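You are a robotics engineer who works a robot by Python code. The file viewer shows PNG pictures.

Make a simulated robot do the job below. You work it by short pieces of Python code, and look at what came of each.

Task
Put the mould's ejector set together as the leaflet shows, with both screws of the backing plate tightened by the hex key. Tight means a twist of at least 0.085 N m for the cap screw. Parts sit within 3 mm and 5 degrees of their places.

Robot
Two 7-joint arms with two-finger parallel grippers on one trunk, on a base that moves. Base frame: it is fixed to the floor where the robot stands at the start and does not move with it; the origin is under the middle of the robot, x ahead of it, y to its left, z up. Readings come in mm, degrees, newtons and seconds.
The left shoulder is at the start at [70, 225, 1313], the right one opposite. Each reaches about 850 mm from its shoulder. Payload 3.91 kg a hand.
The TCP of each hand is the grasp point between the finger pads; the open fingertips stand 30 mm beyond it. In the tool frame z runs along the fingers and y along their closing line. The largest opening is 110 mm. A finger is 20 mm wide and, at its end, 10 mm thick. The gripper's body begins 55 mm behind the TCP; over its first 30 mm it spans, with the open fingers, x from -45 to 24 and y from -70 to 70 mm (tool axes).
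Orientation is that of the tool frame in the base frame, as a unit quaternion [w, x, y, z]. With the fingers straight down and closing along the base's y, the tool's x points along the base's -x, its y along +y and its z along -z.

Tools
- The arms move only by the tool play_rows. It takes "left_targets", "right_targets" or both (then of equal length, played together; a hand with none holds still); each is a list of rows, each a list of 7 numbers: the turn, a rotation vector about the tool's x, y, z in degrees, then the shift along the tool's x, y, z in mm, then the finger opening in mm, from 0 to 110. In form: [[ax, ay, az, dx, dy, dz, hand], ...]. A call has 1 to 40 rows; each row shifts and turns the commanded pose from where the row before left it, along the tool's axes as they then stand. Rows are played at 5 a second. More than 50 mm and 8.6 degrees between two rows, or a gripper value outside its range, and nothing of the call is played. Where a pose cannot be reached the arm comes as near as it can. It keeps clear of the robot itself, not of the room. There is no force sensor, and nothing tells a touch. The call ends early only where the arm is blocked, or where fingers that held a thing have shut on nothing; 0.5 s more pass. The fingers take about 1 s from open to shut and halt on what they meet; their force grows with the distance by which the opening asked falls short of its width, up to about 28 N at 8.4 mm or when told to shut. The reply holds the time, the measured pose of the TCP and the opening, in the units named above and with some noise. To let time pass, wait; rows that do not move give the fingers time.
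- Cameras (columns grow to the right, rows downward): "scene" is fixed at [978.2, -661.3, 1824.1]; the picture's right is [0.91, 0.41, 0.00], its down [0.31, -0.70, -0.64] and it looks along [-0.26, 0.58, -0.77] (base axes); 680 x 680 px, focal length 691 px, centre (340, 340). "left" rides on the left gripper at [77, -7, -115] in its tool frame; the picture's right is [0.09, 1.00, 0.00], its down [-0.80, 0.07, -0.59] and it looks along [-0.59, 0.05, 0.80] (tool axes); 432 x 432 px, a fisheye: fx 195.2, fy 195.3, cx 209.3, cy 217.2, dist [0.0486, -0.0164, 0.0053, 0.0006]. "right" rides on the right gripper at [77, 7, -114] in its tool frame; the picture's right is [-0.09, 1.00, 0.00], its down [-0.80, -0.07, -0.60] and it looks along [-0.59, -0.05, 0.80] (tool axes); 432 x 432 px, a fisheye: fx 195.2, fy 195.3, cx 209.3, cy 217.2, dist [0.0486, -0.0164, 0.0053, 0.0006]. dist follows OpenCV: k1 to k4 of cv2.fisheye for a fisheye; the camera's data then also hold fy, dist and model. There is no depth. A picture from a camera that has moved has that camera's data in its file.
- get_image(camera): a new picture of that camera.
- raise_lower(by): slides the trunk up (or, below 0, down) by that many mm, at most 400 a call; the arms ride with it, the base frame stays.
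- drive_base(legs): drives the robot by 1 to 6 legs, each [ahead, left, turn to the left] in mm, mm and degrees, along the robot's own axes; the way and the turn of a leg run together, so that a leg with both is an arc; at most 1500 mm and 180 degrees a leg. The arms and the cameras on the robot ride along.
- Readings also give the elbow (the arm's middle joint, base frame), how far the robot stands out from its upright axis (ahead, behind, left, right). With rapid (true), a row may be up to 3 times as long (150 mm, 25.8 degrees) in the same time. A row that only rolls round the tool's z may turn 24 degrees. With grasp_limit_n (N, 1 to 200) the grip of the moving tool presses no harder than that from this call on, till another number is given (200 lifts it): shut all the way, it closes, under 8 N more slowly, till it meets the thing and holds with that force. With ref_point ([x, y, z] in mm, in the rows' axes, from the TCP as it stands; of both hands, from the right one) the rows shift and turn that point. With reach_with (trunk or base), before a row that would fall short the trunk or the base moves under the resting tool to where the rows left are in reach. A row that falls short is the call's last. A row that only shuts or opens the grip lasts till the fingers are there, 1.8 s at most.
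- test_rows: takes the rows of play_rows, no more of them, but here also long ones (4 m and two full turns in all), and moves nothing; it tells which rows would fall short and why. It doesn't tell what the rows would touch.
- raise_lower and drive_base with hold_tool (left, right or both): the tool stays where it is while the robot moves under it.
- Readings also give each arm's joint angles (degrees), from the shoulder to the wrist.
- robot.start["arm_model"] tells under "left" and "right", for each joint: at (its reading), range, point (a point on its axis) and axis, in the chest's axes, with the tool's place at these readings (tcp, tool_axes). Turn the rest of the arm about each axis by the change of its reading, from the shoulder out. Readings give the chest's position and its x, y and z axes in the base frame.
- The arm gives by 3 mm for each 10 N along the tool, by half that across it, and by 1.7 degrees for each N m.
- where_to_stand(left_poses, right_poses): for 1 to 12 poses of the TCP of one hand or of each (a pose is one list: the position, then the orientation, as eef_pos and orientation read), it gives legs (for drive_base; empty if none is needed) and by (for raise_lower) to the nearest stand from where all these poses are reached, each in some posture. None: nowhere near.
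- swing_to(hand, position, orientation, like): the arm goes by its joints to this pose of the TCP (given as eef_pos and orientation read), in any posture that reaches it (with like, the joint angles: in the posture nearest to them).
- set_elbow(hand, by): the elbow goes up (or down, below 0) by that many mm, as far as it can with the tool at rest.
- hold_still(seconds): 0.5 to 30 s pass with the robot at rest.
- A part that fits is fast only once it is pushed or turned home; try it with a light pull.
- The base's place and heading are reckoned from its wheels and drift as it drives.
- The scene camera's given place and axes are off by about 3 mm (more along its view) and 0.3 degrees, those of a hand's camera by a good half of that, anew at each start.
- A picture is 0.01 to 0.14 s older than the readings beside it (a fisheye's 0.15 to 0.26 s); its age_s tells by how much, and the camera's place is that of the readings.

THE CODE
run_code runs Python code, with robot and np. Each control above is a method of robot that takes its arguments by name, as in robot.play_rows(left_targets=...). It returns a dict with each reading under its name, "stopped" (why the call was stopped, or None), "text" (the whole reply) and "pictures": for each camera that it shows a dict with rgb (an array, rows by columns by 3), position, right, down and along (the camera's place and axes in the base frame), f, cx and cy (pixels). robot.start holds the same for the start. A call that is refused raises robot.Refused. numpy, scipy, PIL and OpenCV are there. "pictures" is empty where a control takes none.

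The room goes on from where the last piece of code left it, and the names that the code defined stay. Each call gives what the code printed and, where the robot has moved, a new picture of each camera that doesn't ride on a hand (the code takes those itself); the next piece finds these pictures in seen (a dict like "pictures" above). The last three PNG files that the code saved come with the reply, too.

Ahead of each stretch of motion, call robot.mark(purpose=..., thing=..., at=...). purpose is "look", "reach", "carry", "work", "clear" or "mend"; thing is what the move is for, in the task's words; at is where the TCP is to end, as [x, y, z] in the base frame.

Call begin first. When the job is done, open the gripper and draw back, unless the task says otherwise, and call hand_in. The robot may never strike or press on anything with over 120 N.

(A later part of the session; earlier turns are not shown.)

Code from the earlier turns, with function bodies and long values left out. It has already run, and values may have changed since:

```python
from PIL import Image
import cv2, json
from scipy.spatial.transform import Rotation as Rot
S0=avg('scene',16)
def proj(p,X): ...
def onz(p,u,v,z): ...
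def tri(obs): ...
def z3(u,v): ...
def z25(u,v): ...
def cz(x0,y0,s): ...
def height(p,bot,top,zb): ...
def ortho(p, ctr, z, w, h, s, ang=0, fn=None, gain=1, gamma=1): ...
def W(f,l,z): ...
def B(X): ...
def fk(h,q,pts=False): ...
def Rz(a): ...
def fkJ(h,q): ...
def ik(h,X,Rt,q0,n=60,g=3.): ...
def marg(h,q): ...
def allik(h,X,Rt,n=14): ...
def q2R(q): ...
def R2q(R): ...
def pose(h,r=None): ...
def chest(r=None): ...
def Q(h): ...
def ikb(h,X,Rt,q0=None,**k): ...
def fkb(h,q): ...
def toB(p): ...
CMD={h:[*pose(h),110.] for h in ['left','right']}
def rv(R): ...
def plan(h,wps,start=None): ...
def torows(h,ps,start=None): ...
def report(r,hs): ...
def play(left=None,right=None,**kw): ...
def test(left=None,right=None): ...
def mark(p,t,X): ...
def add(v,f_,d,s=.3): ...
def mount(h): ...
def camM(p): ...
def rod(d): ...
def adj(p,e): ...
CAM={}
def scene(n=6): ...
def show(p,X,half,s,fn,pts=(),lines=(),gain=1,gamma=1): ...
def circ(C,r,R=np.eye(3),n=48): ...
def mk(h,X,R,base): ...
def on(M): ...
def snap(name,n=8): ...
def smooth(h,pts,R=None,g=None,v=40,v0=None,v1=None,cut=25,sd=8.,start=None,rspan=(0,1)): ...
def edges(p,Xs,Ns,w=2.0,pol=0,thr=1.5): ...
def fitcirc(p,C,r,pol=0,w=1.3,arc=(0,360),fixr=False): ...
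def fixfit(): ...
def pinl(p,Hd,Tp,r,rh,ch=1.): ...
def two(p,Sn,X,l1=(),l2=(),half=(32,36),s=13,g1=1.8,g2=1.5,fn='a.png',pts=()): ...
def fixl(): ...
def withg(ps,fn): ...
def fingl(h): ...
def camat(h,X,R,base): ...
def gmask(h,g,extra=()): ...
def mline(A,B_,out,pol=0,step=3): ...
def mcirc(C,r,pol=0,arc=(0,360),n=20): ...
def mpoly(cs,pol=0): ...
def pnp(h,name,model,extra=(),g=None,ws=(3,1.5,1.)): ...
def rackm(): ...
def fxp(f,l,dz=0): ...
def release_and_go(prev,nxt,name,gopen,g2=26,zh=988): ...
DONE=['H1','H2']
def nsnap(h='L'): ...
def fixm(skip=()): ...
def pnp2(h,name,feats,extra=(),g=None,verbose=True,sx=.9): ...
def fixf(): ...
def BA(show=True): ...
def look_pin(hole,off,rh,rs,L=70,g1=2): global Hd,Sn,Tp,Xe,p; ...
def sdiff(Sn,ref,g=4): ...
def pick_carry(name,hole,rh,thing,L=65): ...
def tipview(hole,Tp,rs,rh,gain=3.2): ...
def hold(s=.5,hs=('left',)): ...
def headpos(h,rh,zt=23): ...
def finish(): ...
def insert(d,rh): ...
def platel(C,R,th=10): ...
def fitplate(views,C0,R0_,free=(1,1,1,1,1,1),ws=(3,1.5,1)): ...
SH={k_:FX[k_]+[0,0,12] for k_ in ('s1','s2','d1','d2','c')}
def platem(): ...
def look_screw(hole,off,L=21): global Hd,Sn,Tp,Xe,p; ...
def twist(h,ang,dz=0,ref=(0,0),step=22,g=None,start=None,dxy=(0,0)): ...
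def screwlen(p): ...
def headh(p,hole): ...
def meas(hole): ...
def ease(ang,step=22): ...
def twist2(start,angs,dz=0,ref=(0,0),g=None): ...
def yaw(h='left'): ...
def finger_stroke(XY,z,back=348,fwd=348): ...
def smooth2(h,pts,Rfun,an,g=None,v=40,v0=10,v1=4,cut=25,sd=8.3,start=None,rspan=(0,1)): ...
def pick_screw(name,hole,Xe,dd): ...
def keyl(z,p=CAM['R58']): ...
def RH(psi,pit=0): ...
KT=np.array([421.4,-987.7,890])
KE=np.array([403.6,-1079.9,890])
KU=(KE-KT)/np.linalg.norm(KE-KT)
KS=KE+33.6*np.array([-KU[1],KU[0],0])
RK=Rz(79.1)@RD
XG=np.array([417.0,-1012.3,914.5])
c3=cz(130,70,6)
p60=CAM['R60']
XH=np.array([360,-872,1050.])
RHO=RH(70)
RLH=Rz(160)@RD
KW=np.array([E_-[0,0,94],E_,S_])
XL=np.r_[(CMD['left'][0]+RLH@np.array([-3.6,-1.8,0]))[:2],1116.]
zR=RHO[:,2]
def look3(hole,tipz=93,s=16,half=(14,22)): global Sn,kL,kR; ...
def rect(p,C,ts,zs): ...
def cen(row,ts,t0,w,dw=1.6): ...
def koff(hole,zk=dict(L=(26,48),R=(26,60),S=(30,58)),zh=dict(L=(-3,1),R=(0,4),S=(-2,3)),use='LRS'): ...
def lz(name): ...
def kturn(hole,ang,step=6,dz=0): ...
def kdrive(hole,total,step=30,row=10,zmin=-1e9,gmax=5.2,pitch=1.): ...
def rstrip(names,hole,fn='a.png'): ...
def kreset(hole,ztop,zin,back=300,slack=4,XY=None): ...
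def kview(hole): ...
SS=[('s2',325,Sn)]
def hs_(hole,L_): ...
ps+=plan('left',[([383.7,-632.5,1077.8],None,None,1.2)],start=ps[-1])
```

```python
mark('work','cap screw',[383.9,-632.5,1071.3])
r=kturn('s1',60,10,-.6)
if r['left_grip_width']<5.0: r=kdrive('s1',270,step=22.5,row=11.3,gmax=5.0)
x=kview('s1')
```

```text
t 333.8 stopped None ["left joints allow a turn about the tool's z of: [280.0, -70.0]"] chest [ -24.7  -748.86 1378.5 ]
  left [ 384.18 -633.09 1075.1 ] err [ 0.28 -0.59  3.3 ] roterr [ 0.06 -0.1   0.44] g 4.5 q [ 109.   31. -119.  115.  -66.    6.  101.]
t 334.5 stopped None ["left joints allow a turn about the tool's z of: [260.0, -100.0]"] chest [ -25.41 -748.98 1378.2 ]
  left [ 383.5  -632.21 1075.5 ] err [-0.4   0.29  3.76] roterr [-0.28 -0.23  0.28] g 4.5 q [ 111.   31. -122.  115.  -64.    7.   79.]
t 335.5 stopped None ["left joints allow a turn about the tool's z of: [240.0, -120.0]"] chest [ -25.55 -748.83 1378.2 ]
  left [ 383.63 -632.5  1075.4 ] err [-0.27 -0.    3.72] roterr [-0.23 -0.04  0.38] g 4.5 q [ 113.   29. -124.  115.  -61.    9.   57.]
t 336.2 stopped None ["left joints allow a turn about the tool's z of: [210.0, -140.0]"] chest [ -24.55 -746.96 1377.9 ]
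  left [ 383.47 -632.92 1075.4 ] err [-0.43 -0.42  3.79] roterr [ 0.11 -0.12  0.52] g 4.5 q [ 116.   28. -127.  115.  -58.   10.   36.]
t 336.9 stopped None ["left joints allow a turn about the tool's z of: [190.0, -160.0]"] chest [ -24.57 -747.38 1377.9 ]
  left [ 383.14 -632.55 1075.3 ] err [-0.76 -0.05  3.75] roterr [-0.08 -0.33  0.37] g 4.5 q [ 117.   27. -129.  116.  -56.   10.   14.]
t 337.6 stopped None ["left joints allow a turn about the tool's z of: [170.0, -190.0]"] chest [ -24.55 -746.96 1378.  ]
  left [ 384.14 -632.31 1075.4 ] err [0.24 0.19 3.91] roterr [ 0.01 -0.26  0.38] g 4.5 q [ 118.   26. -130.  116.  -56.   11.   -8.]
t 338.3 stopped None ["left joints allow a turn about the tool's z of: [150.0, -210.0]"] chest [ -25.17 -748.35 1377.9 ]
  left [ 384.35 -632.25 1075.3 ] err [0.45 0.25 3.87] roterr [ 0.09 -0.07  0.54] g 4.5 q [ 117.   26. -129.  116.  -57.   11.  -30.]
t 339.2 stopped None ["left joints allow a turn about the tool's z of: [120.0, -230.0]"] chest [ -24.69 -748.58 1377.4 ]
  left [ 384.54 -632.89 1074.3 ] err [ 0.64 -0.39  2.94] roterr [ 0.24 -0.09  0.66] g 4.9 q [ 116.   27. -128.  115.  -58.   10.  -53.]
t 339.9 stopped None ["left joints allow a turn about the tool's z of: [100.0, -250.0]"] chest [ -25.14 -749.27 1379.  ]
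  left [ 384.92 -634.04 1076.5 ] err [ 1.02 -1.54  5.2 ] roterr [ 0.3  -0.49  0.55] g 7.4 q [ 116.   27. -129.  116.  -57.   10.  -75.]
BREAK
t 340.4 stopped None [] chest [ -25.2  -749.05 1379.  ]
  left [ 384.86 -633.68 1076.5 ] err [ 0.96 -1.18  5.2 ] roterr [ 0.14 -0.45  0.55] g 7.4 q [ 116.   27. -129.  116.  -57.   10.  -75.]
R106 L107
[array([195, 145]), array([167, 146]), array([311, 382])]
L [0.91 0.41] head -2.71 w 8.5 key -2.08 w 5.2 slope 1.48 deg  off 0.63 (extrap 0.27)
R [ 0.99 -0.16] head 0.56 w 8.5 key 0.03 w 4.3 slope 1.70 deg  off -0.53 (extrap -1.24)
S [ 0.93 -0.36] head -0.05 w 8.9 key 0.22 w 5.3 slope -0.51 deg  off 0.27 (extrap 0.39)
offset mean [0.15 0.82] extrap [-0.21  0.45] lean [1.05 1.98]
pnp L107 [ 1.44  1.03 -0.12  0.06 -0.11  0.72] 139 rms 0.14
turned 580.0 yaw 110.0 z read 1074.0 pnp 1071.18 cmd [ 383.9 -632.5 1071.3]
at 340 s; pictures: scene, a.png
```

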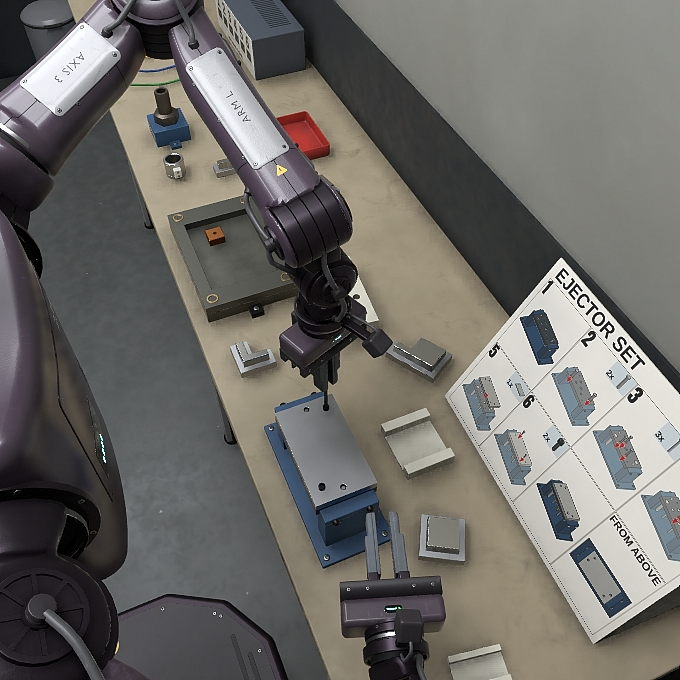

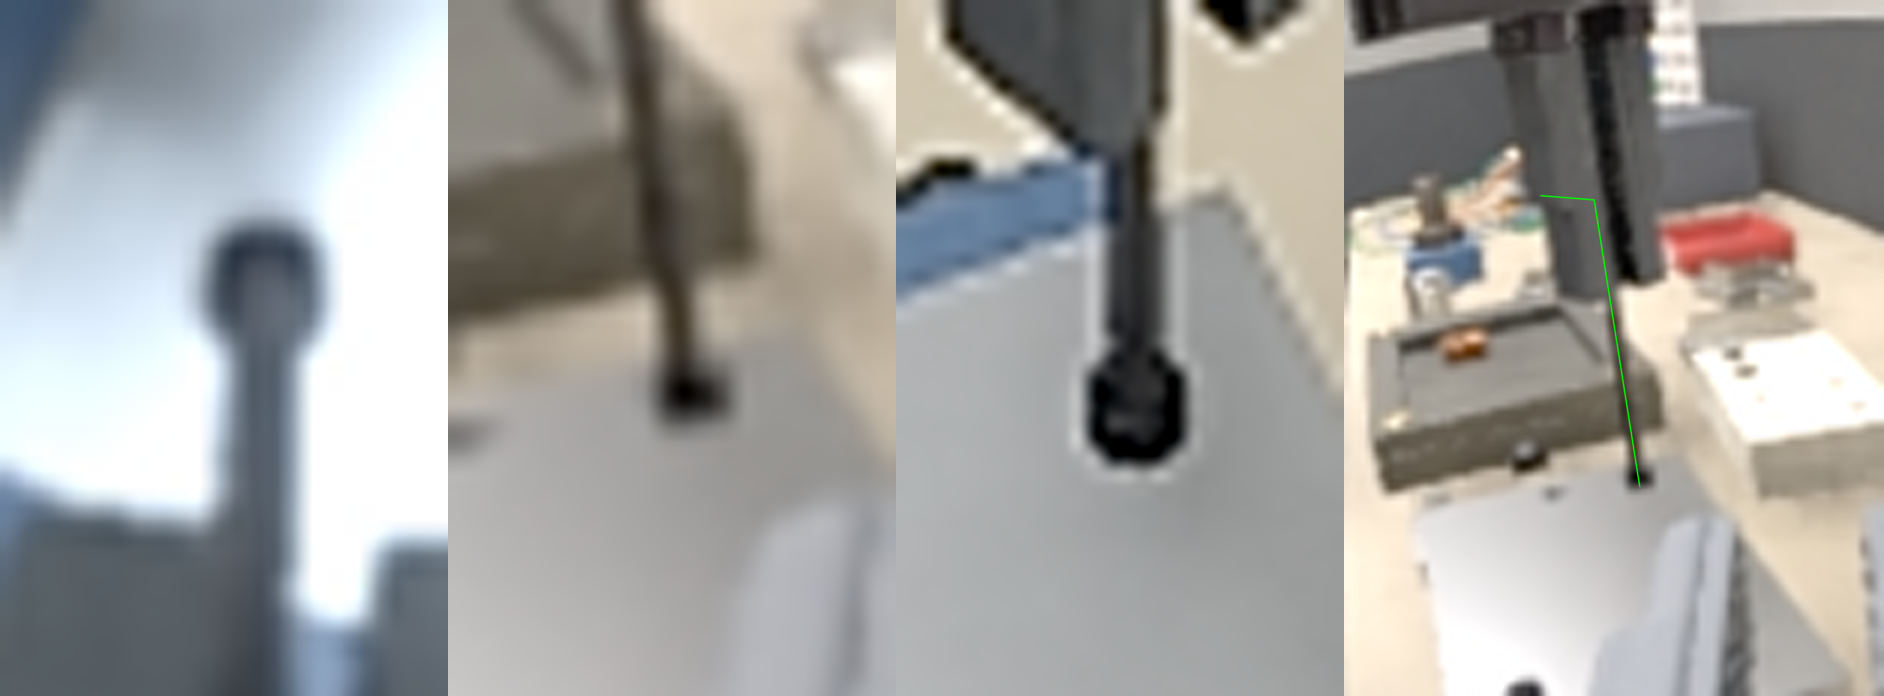

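```python
r=kturn('s1',-18,6,.3);x=kview('s1')
```

```text
t 341.7 stopped None ["left joints allow a turn about the tool's z of: [120.0, -230.0]"] chest [ -25.41 -748.98 1377.9 ]
  left [ 385.11 -632.63 1075.  ] err [ 1.21 -0.13  3.4 ] roterr [-0.13 -0.56  0.34] g 4.7 q [ 114.   28. -126.  116.  -59.    9.  -58.]
t 342.2 stopped None [] chest [ -25.41 -748.83 1377.9 ]
  left [ 385.19 -632.56 1075.  ] err [ 1.29 -0.06  3.4 ] roterr [-0.03 -0.32  0.34] g 4.6 q [ 114.   28. -126.  116.  -60.    9.  -59.]
R108 L109
[array([195, 144]), array([167, 146]), array([311, 382])]
L [0.74 0.67] head -2.83 w 8.0 key -2.60 w 4.6 slope 0.28 deg  off 0.23 (extrap 0.16)
R [ 0.99 -0.16] head 0.40 w 8.2 key -0.54 w 4.3 slope 0.67 deg  off -0.93 (extrap -1.22)
S [ 0.93 -0.36] head -0.05 w 8.9 key -0.31 w 4.5 slope 0.02 deg  off -0.26 (extrap -0.26)
offset mean [-0.41  0.65] extrap [-0.55  0.65] lean [0.37 0.12]
pnp L109 [ 1.09  1.73  0.29  0.02 -0.17  0.35] 137 rms 0.15
turned 562.0 yaw 128.0 z read 1072.5 pnp 1071.89 cmd [ 383.9 -632.5 1071.6]
at 342 s; pictures: scene, a.png
```

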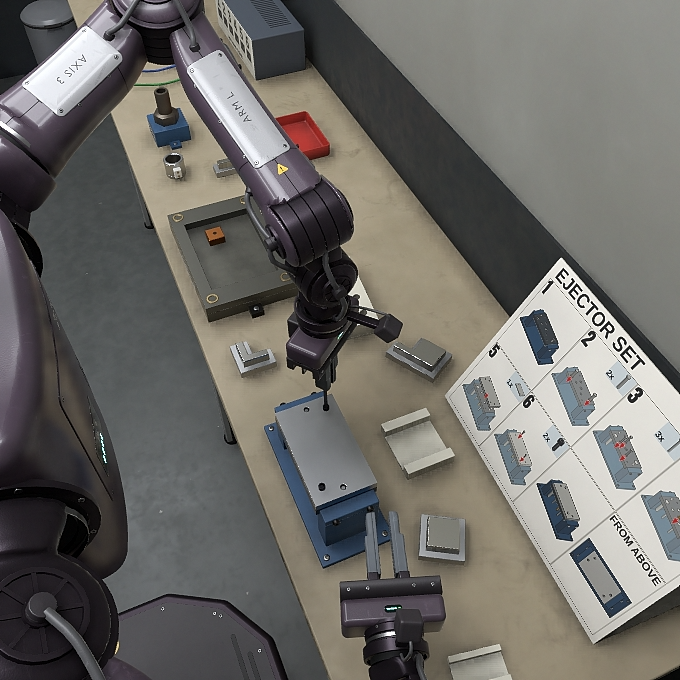

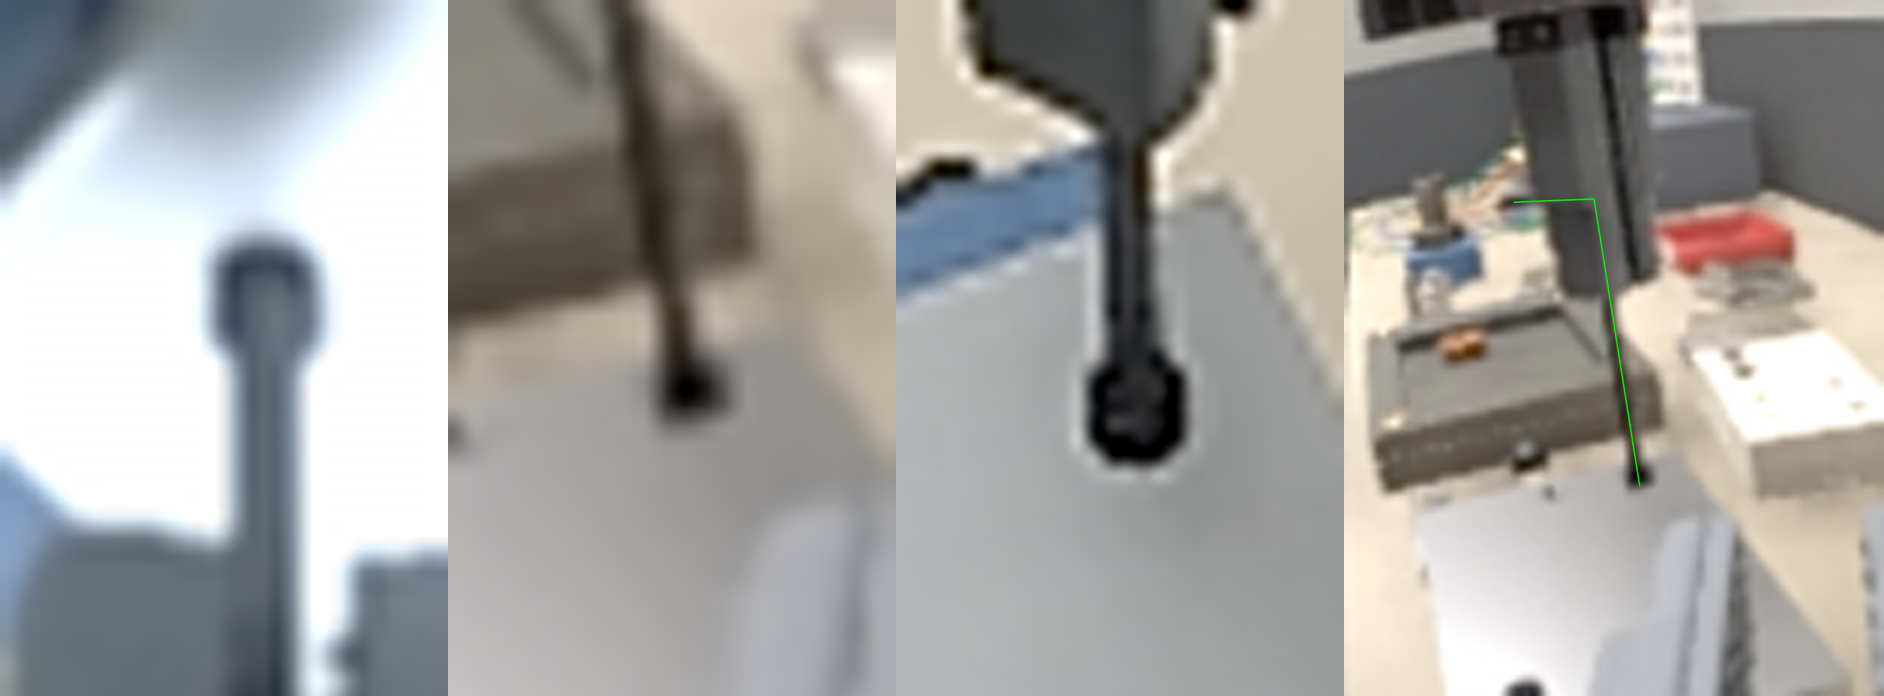

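```python
DONE.append('s1 tight');mark('carry','hex key',XL)
ps=twist2(CMD['left'],[-2],.5)
ps+=plan('left',[([383.9,-632.5,1080],None,None,2.7)],start=ps[-1])
R0=ps[-1][1].copy()
ps+=smooth2('left',[[383.9,-632.5,1116],XL+90*zR,XL+20*zR],lambda t:R0@Rz(-30*t),30,0,v=30,v0=5,v1=3,cut=[25,30],start=ps[-1],rspan=(.05,.7))
print(len(ps),rv(ps[-1][1]@RLH.T));t_=test(left=ps);assert 'every row' in t_['text']
r=play(left=ps);hold(.5,('left','right'));kR=nsnap('R');kL=nsnap('L');Sn=scene();print(kR,kL)
show(CAM[kR],(196,130),(90,110),4.5,'a.png',lines=[KW+20*zR],gain=1.3,gamma=.8)
Image.fromarray(np.hstack([show(p,SH[h_]+[0,0,5],(10,10),20,None,gain=1.3,gamma=.7) for p in (CAM[kR],Sn) for h_ in ('s2','s1')])).save('b.png')
```

```text
17 [0. 0. 0.]
every row is in reach
t 345.8 stopped None ["left joints allow a turn about the tool's z of: [170.0, -190.0]"] chest [ -26.28 -749.51 1378.2 ]
  left [ 373.19 -832.64 1119.8 ] err [ 1.93 -1.29  3.8 ] roterr [0.06 0.1  0.58] g 4.4 q [ 110.   -3. -109.   93.  -69.   18.  -13.]
t 346.3 stopped None [] chest [ -26.13 -749.23 1378.2 ]
  left [ 373.4  -832.58 1119.8 ] err [ 2.14 -1.23  3.8 ] roterr [-0.1   0.06  0.58] g 4.4 q [ 110.   -3. -109.   93.  -69.   18.  -13.]
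  right [ 358.9 -872.9 1050.1] err [-1.1 -0.9  0.1] roterr [-0.19 -0.29 -0.12] g 15.6 q [  59.   68. -122.  108.   36.   36. -124.]
R110 L111
a.png cz (106, 20, 4.5)
at 346 s; pictures: scene, a.png, b.png
```

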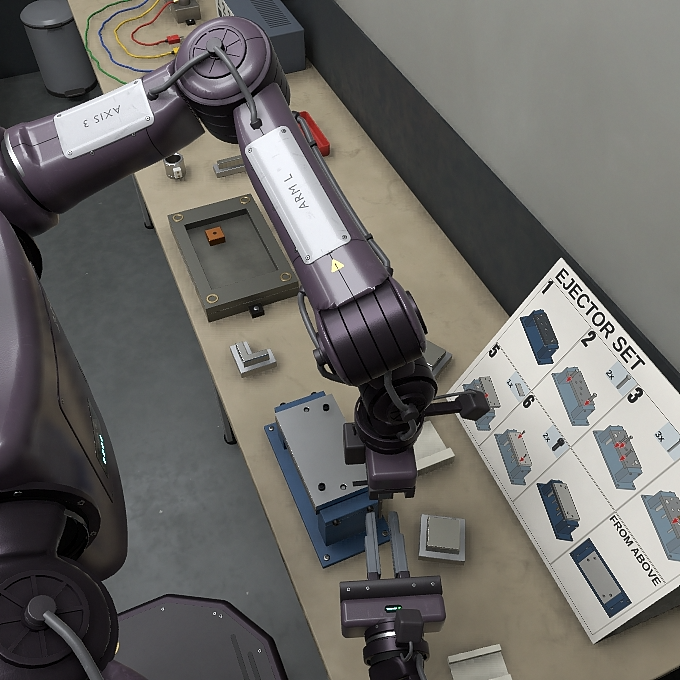

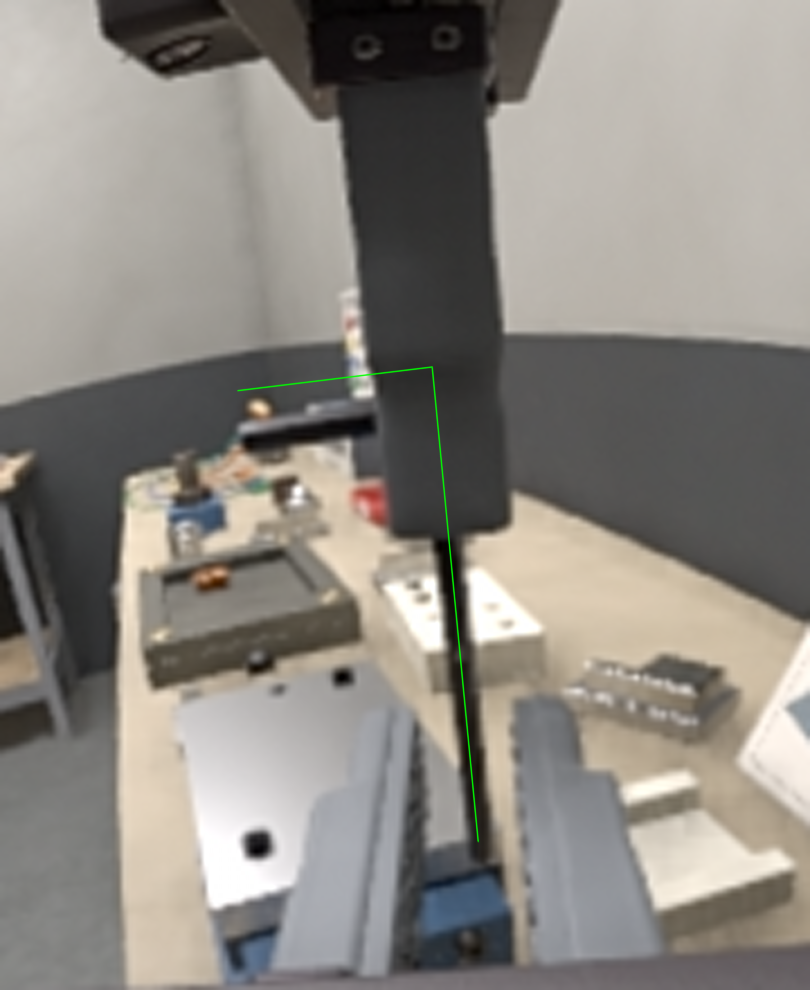

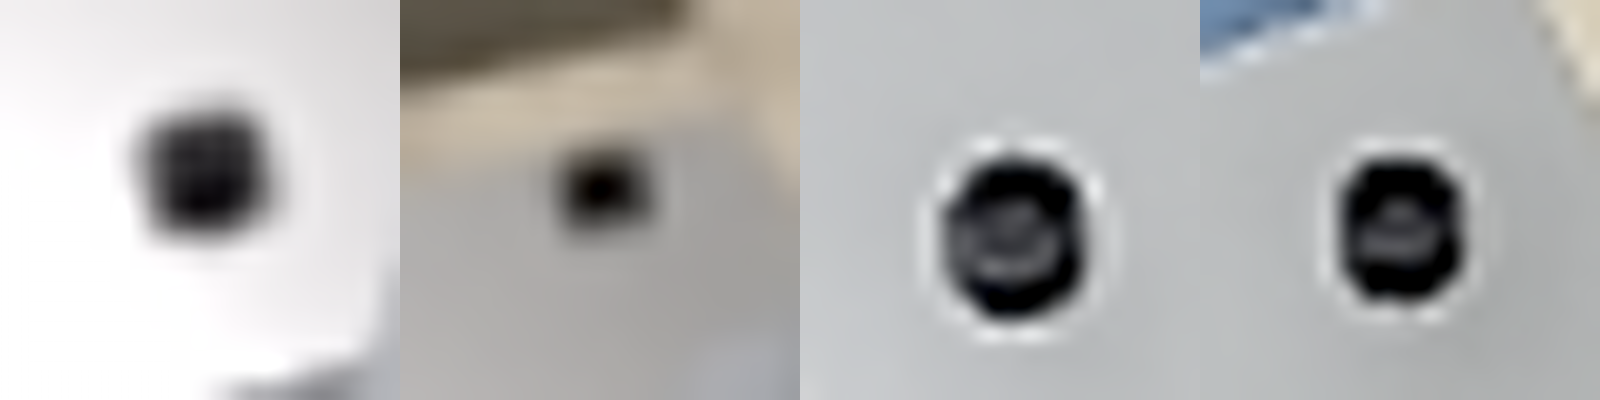

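```python
L_=[s[2] for s in SS[-5:]]+[Sn];print([s[:2] for s in SS[-5:]])
u,v=np.round(proj(Sn,SH['s1']+[0,0,3])).astype(int)
for p in L_[-4:]: print(p['rgb'][v-1:v+6,u-4:u+5].mean(-1).round().astype(int));print()
Image.fromarray(np.hstack([cv2.resize((255*(np.clip(p['rgb'][v-7:v+7,u-6:u+7]*1.3,0,255)/255)**.6).astype(np.uint8),None,fx=22,fy=22,interpolation=cv2.INTER_NEAREST) for p in L_])).save('a.png')
d=np.abs(Sn['rgb']-SS[-1][2]['rgb'])[380:580,250:410]
Image.fromarray(cv2.resize(np.hstack([Sn['rgb'][380:580,250:410],np.clip(d*5,0,255)]).astype(np.uint8),None,fx=4,fy=4,interpolation=cv2.INTER_CUBIC)).save('b.png')
```

```text
[('s1', 340), ('s1', 340), ('s1', 340), ('s1', 580.0), ('s1', 562.0)]
[[114   6  53  34   5  41   0  83  97]
 [121  21  26  19  15  27   0  84  96]
 [116  16  31  34  19   8   0  84  96]
 [126  30   0   0   0   0   2  92  93]
 [115 113  31   1   0  17  79  97  91]
 [110 113 120 104 101 115  97  89  89]
 [110 108 106 104 101  99  92  90  91]]

[[113   2   2  14  17  17   0  82  96]
 [115   6   8  10  13   4   0  83  97]
 [114   1  25  23  16   8   0  78  96]
 [130   8   0   0   8   0   2  92  93]
 [115  94   5   2   0   5  76  98  91]
 [107 114 101 106  81 111  99  90  88]
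 [105 104 102 102  99  94  92  89  90]]

[[111   1  13  14  14  17   0  81  96]
 [113   7   6   9  15   4   0  83  96]
 [113   1  25  23  16   7   0  76  96]
 [129   7   0   0   8   0   3  92  92]
 [115  95   5   1   0   5  75  97  91]
 [107 114 102 104  79 110  98  88  88]
 [106 104 102 101  98  93  90  88  90]]

[[127  12   0  26  26   2  12  98 118]
 [132  18  22  22  23  26  13  99 119]
 [132  26  35  40  38  20   0  90 118]
 [142  28   0   0   2   0   6 112 113]
 [130 108   8   4   0   9  93 120 110]
 [123 132 119 123  97 139 122 109 110]
 [123 122 123 123 118 114 111 110 112]]
at 346 s; pictures: a.png, b.png
```

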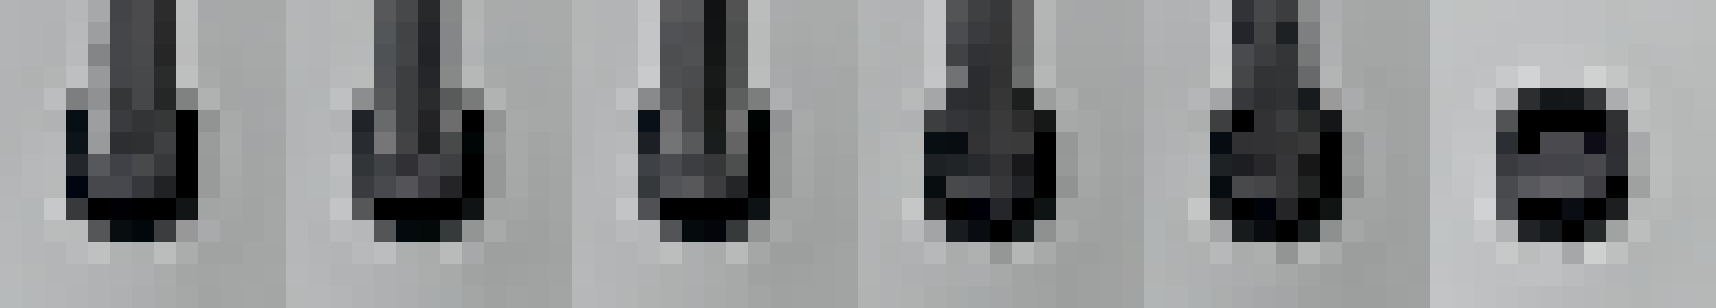

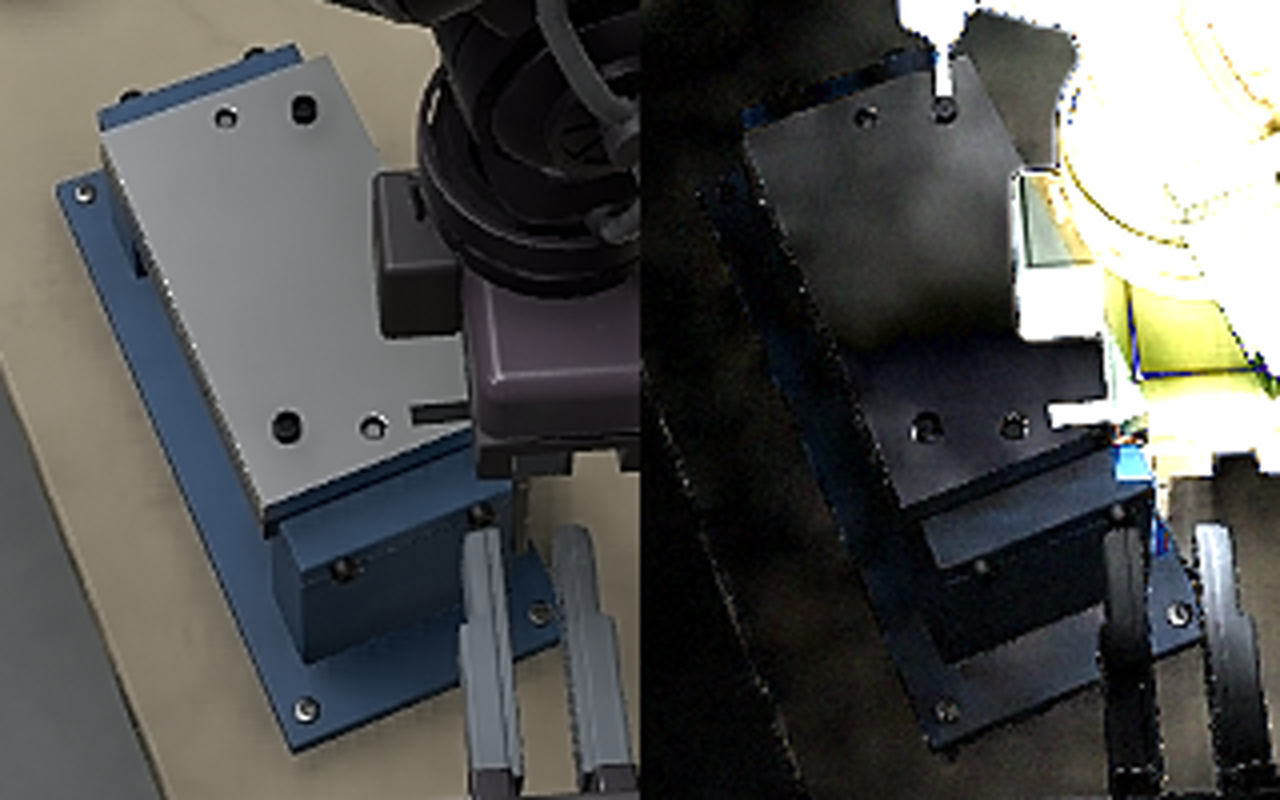

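```python
XL2=XL+[0,0,8.5];mark('carry','hex key',XL2)
r=play(left=smooth2('left',[XL2+8*zR,XL2],lambda t:RLH,0,0,v=8,v0=4,v1=2,cut=4));hold(.5,('left','right'));kR=nsnap('R');kL=nsnap('L');print(kR,kL)
show(CAM[kR],(206,120),(90,110),4.5,'a.png',lines=[KW],gain=1.3,gamma=.8)
Image.fromarray(np.hstack([show(CAM[k_],(211,170),(35,35),9,None,gain=1.3,gamma=.8) for k_ in ('L69',kL)])).save('b.png')
```

```text
t 347.5 stopped None ["left joints allow a turn about the tool's z of: [150.0, -190.0]"] chest [ -26.28 -749.37 1378.2 ]
  left [ 366.4 -850.2 1129. ] err [ 1.98 -0.06  4.5 ] roterr [0.06 0.1  0.58] g 4.4 q [ 110.   -6. -107.   91.  -70.   20.  -12.]
t 348.0 stopped None [] chest [ -26.2 -749.3 1378.2]
  left [ 366.47 -850.13 1129.  ] err [2.05 0.01 4.5 ] roterr [0.06 0.1  0.58] g 4.4 q [ 110.   -6. -107.   91.  -70.   20.  -12.]
  right [ 358.98 -872.83 1050.1 ] err [-1.02 -0.83  0.1 ] roterr [-0.25 -0.38 -0.01] g 15.6 q [  59.   68. -122.  108.   36.   36. -124.]
R112 L113
a.png cz (116, 10, 4.5)
at 348 s; pictures: scene, a.png, b.png
```

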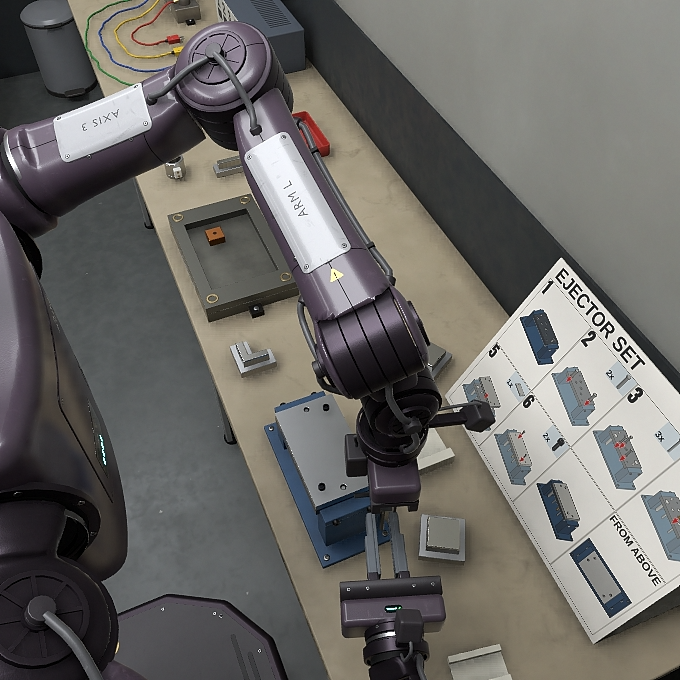

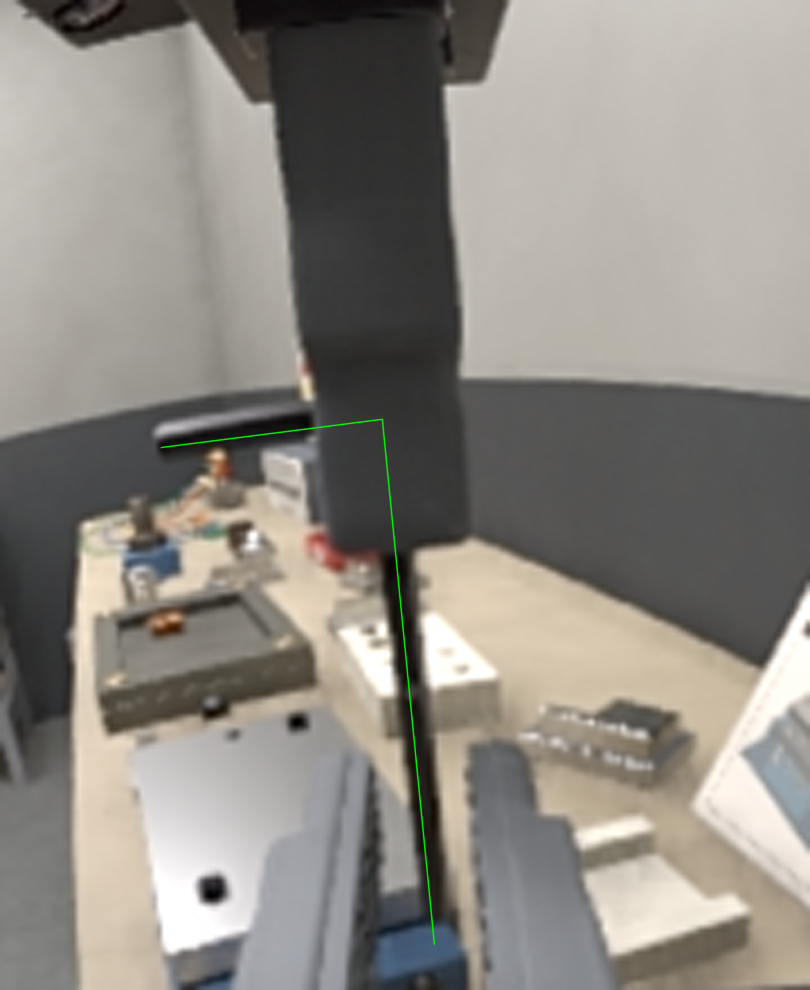

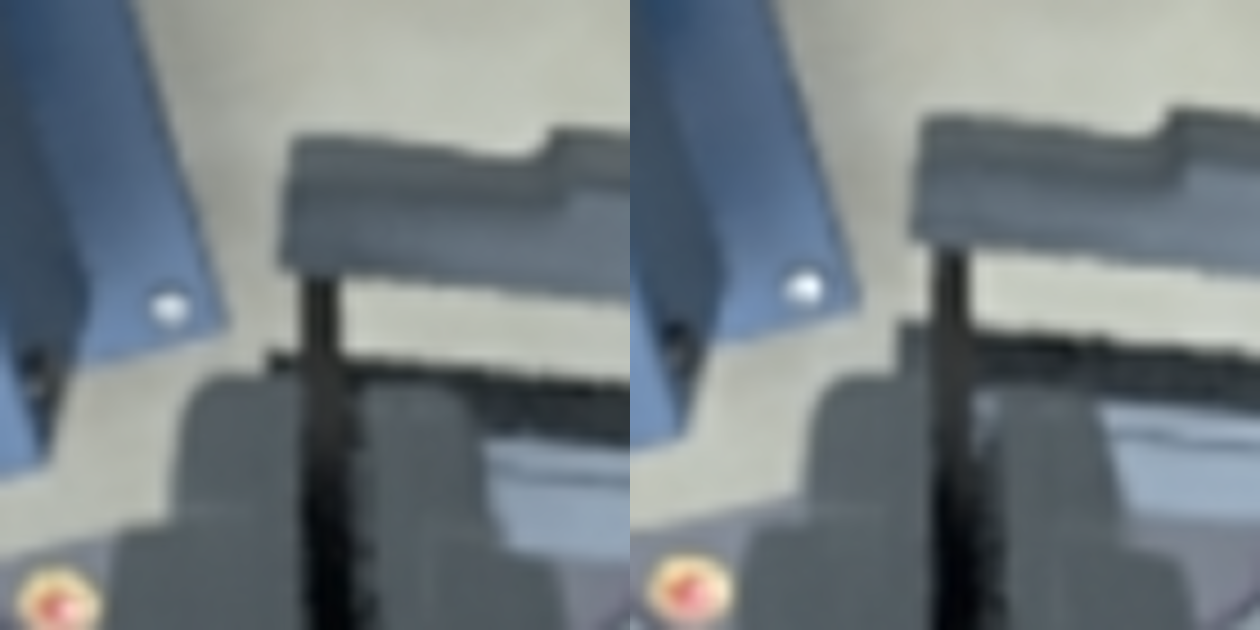

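```python
mark('reach','hex key',XH)
r=play(right=plan('right',[(None,None,0,1)]),grasp_limit_n=200)
assert 3<r['right_grip_width']<6.5
XPK=np.array([350,-700,1200.]);mark('clear','hex key',XPK)
ps=plan('left',[(None,None,24,1)])
ps+=withg(smooth2('left',[XL2+[0,0,70],XPK],lambda t:RLH,0,24,v=30,v0=6,v1=6,cut=30,start=ps[-1]),lambda X,i:24 if X[2]<1165 else 60)
r=play(left=ps);kR=nsnap('R');print(kR,r['right_grip_width'])
show(CAM[kR],(206,120),(90,110),4.5,'a.png',lines=[KW],gain=1.3,gamma=.8)
d=rv(RHO.T@RK);an=np.linalg.norm(d)
ps=smooth2('right',[XG+[0,0,95],XG+[0,0,14]],lambda t:RHO@Rot.from_rotvec(d*t,degrees=True).as_matrix(),an,0,v=25,v0=4,v1=3,cut=50,sd=8,rspan=(0,.85))
print(an,len(ps));t_=test(right=ps)
A=np.array([[X+R@np.array(v) for v in ([110,7,-114],[0,0,-190],[69,-33,22],[-25,0,22],[-45,70,-55],[-45,-70,-55])] for X,R,g in ps]);print(A.min(0).round(),A.max(0).round())
```

```text
t 349.3 stopped None ["right joints allow a turn about the tool's z of: [300.0, -50.0]"] chest [ -26.28 -749.37 1378.2 ]
  right [ 358.46 -873.3  1051.3 ] err [-1.54 -1.3   1.3 ] roterr [-0.3  -0.56 -0.05] g 4.8 q [  59.   68. -122.  108.   36.   36. -124.]
t 352.7 stopped None ["left joints allow a turn about the tool's z of: [170.0, -190.0]"] chest [ -25.49 -747.42 1376.7 ]
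  left [ 350.25 -700.87 1202.8 ] err [ 0.25 -0.87  2.8 ] roterr [-0.06 -0.1   0.58] g 60.4 q [ 127.   23. -110.  119.  -69.   27.  -14.]
R114 4.7
a.png cz (116, 10, 4.5)
173.56871362857453 26
every row is in reach
[[  330. -1119.  1042.]
 [  230. -1051.  1050.]
 [  347. -1086.   906.]
 [  370.  -988.   906.]
 [  306.  -995.   974.]
 [  271.  -981.   984.]] [[ 389. -987. 1158.]
 [ 417. -998. 1172.]
 [ 471. -846. 1119.]
 [ 422. -858. 1023.]
 [ 400. -955. 1019.]
 [ 494. -887. 1085.]]
at 353 s; pictures: scene, a.png
```

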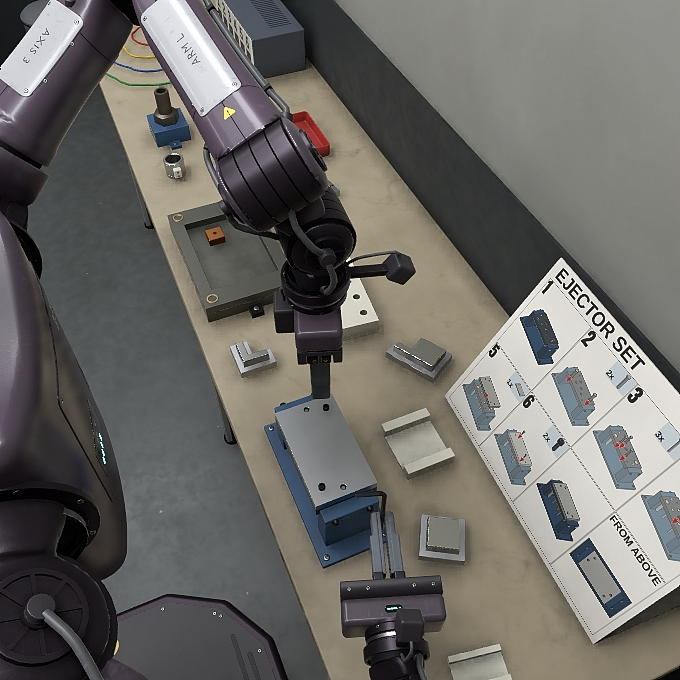

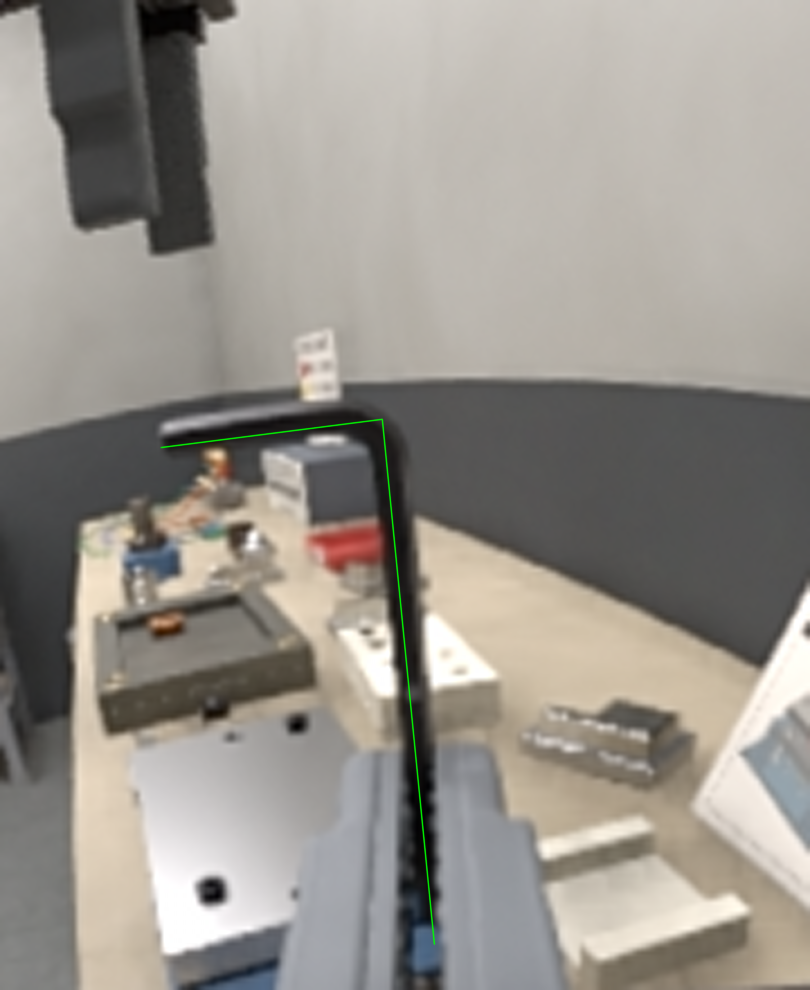

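```python
XG2=XG-1.5*KU;mark('carry','hex key',XG2)
ps=smooth2('right',[XG2+[0,0,95],XG2+[0,0,9]],lambda t:RHO@Rot.from_rotvec(d*t,degrees=True).as_matrix(),an,0,v=25,v0=4,v1=3,cut=50,sd=8,rspan=(0,.82))
r=play(right=ps);hold(.5,('right',));kR=nsnap('R');print(kR)
rib=[np.array([onz(p60,*c3(u,v),888.5) for u,v in L_]) for L_ in ([(9,255),(609,175),(608,238),(20,313),(9,255)],[(88,606),(627,549),(629,612),(105,660),(88,606)])]
show(CAM[kR],(205,150),(75,80),6,'a.png',lines=rib+[np.array([KT,KE,KS])+[0,0,9]-1.5*KU],gain=1.3,gamma=.9)
```

```text
t 358.1 stopped None ["right joints allow a turn about the tool's z of: [130.0, -240.0]"] chest [ -24.47 -748.52 1376.9 ]
  right [  416.73 -1011.8    927.8 ] err [-0.55 -0.98  4.3 ] roterr [-0.55 -0.16  0.11] g 4.7 q [ 66.  52. -93.  94. -69. -16.  49.]
t 358.6 stopped None [] chest [ -24.61 -748.51 1376.9 ]
  right [  416.67 -1011.73   928.2 ] err [-0.62 -0.9   4.7 ] roterr [-0.55 -0.16  0.11] g 4.7 q [ 66.  52. -93.  94. -69. -16.  49.]
R115
a.png cz (130, 70, 6)
at 359 s; pictures: scene, a.png
```

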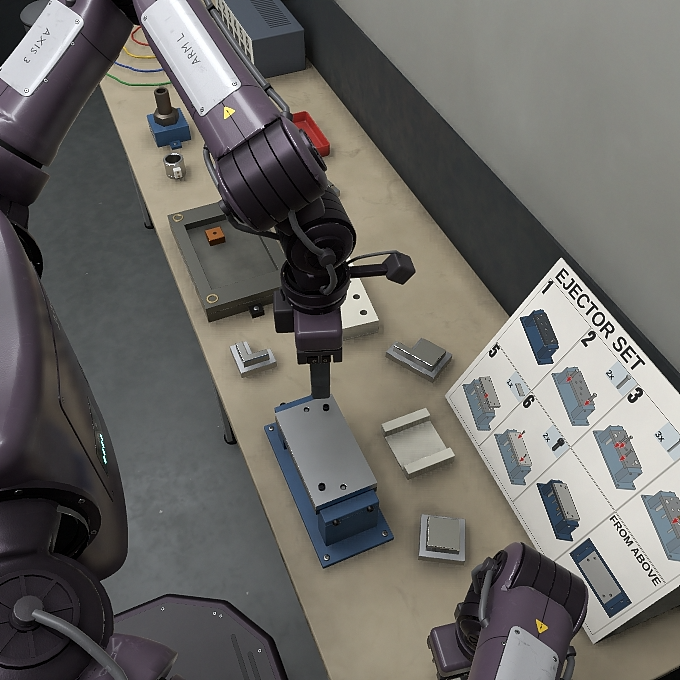

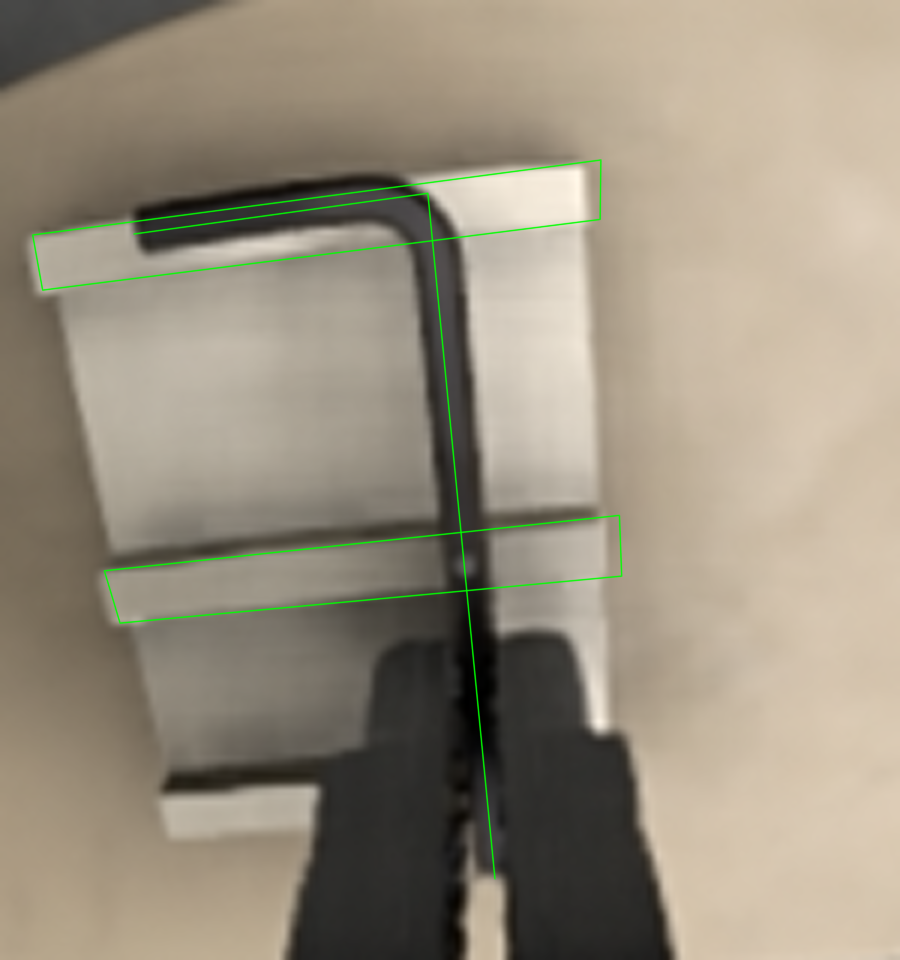

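```python
XG3=XG2+[.8,1.,-.3];mark('carry','hex key',XG3)
r=play(right=plan('right',[(XG3+[0,0,3],None,None,3.2),(XG3,None,None,1.5)]));hold(.5,('right',));kR=nsnap('R');print(kR)
Image.fromarray(np.hstack([show(CAM[k_],(195,150),(65,80),6,None,gain=1.3,gamma=.9) for k_ in ('R61',kR)])).save('a.png')
```

```text
t 359.8 stopped None ["right joints allow a turn about the tool's z of: [130.0, -240.0]"] chest [ -25.03 -748.35 1377.  ]
  right [  418.82 -1010.97   920.  ] err [ 0.73 -1.14  5.8 ] roterr [-0.41 -0.24  0.11] g 4.7 q [ 65.  52. -93.  92. -68. -16.  48.]
t 360.3 stopped None [] chest [ -25.03 -748.35 1376.9 ]
  right [  418.75 -1010.89   920.  ] err [ 0.67 -1.07  5.8 ] roterr [-0.41 -0.24  0.11] g 4.7 q [ 65.  52. -93.  92. -68. -16.  48.]
R116
at 360 s; pictures: scene, a.png
```

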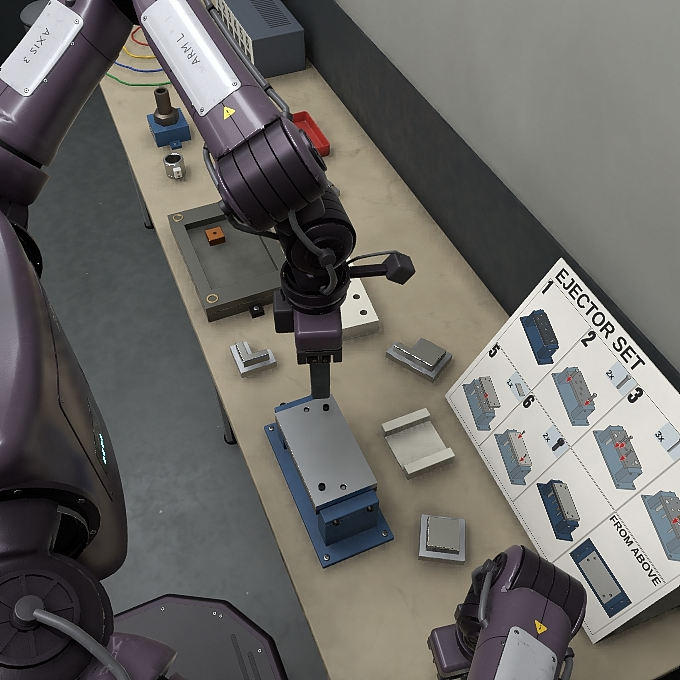

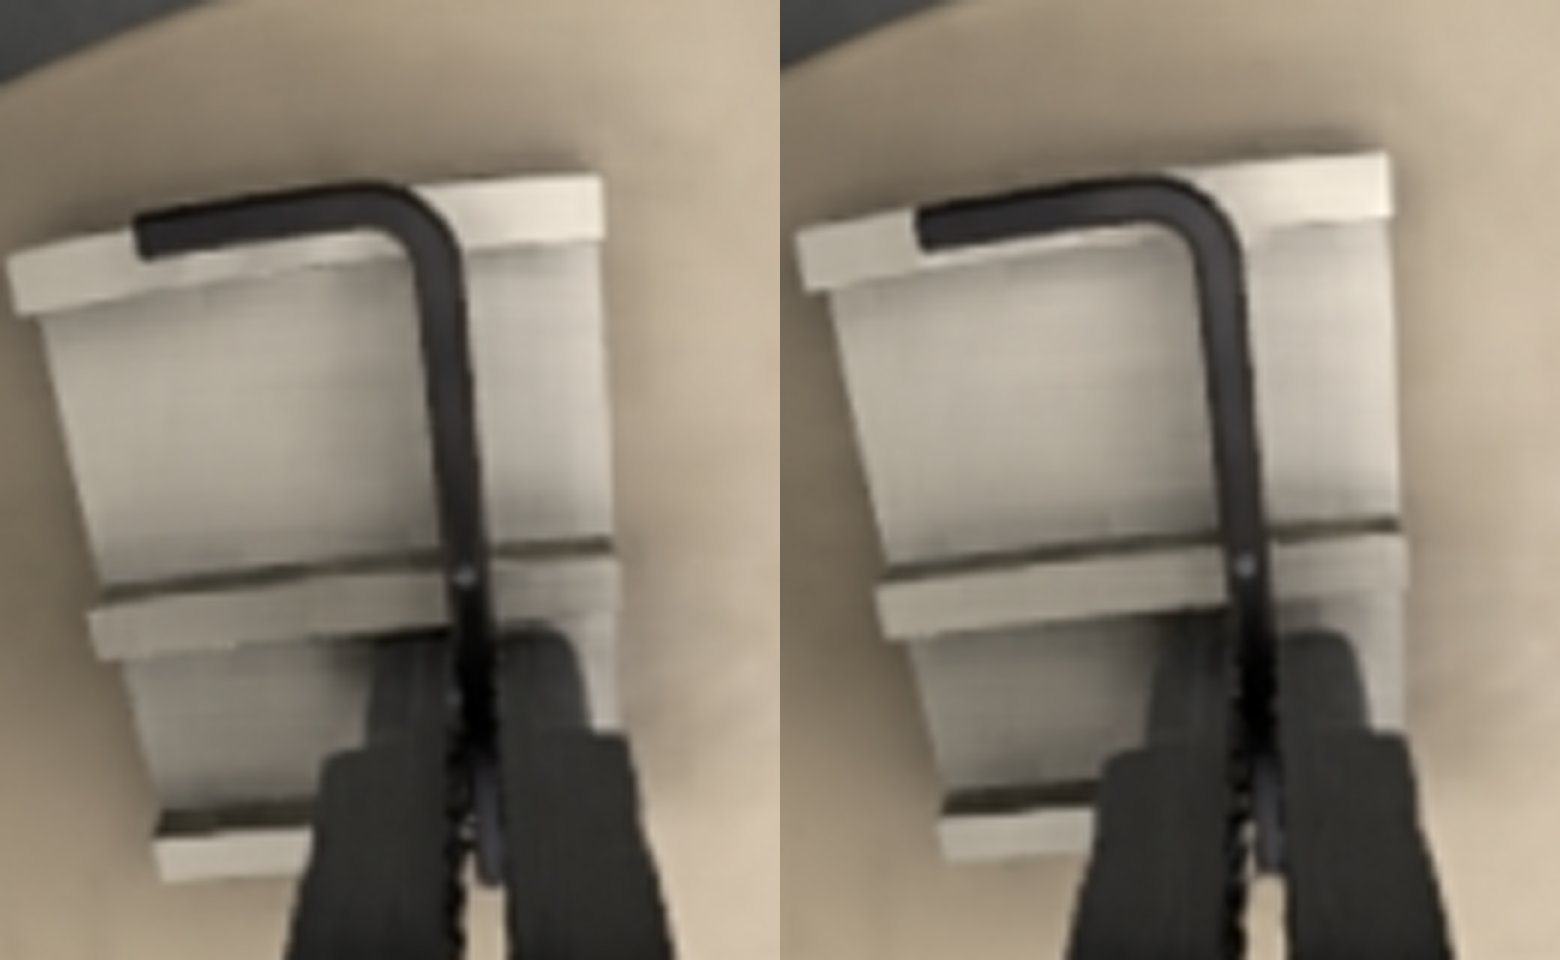

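```python
XE=np.array([385,-1030,1080.]);mark('clear','hex key',XE)
ps=plan('right',[(None,None,20,1)])
ps+=withg(smooth2('right',[XG3+[0,0,70],XE],lambda t:RK,0,20,v=30,v0=4,v1=6,cut=30,start=ps[-1]),lambda X,i:20 if X[2]<945 else 60)
r=play(right=ps);hold(.5,('left','right'));kR=nsnap('R');kL=nsnap('L');Sn=scene();print(kR,kL)
a=show(CAM[kR],(KT+KE)/2,55,7,None,lines=[[KT,KE,KS]],gain=1.1,gamma=.9);b_=show(CAM[kL],SH['c'],55,7,None,gain=.9,gamma=1.)
Image.fromarray(np.hstack([a,b_])).save('a.png')
Image.fromarray(cv2.resize(np.hstack([S0['rgb'],Sn['rgb']]).astype(np.uint8),None,fx=1.4,fy=1.4,interpolation=cv2.INTER_CUBIC)).save('b.png')
show(Sn,(470,470),(210,200),3,'c.png',gain=1.1,gamma=.9)
```

```text
t 363.8 stopped None ["right joints allow a turn about the tool's z of: [110.0, -240.0]"] chest [ -25.04 -748.64 1376.7 ]
  right [  383.7  -1030.72  1083.3 ] err [-1.3  -0.72  3.3 ] roterr [ 0.06 -0.22  0.26] g 59.3 q [ 103.   64. -111.  116.  -79.    1.   62.]
t 364.3 stopped None [] chest [ -24.98 -748.71 1376.7 ]
  left [ 350.65 -701.45 1203.5 ] err [ 0.65 -1.45  3.5 ] roterr [0.   0.   0.61] g 60.4 q [ 127.   22. -110.  119.  -69.   27.  -14.]
  right [  383.92 -1030.65  1083.2 ] err [-1.08 -0.65  3.2 ] roterr [-0.08 -0.14  0.26] g 59.3 q [ 103.   64. -111.  116.  -79.    0.   62.]
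R117 L118
c.png cz (260, 270, 3)
at 364 s; pictures: scene, a.png, b.png, c.png
```

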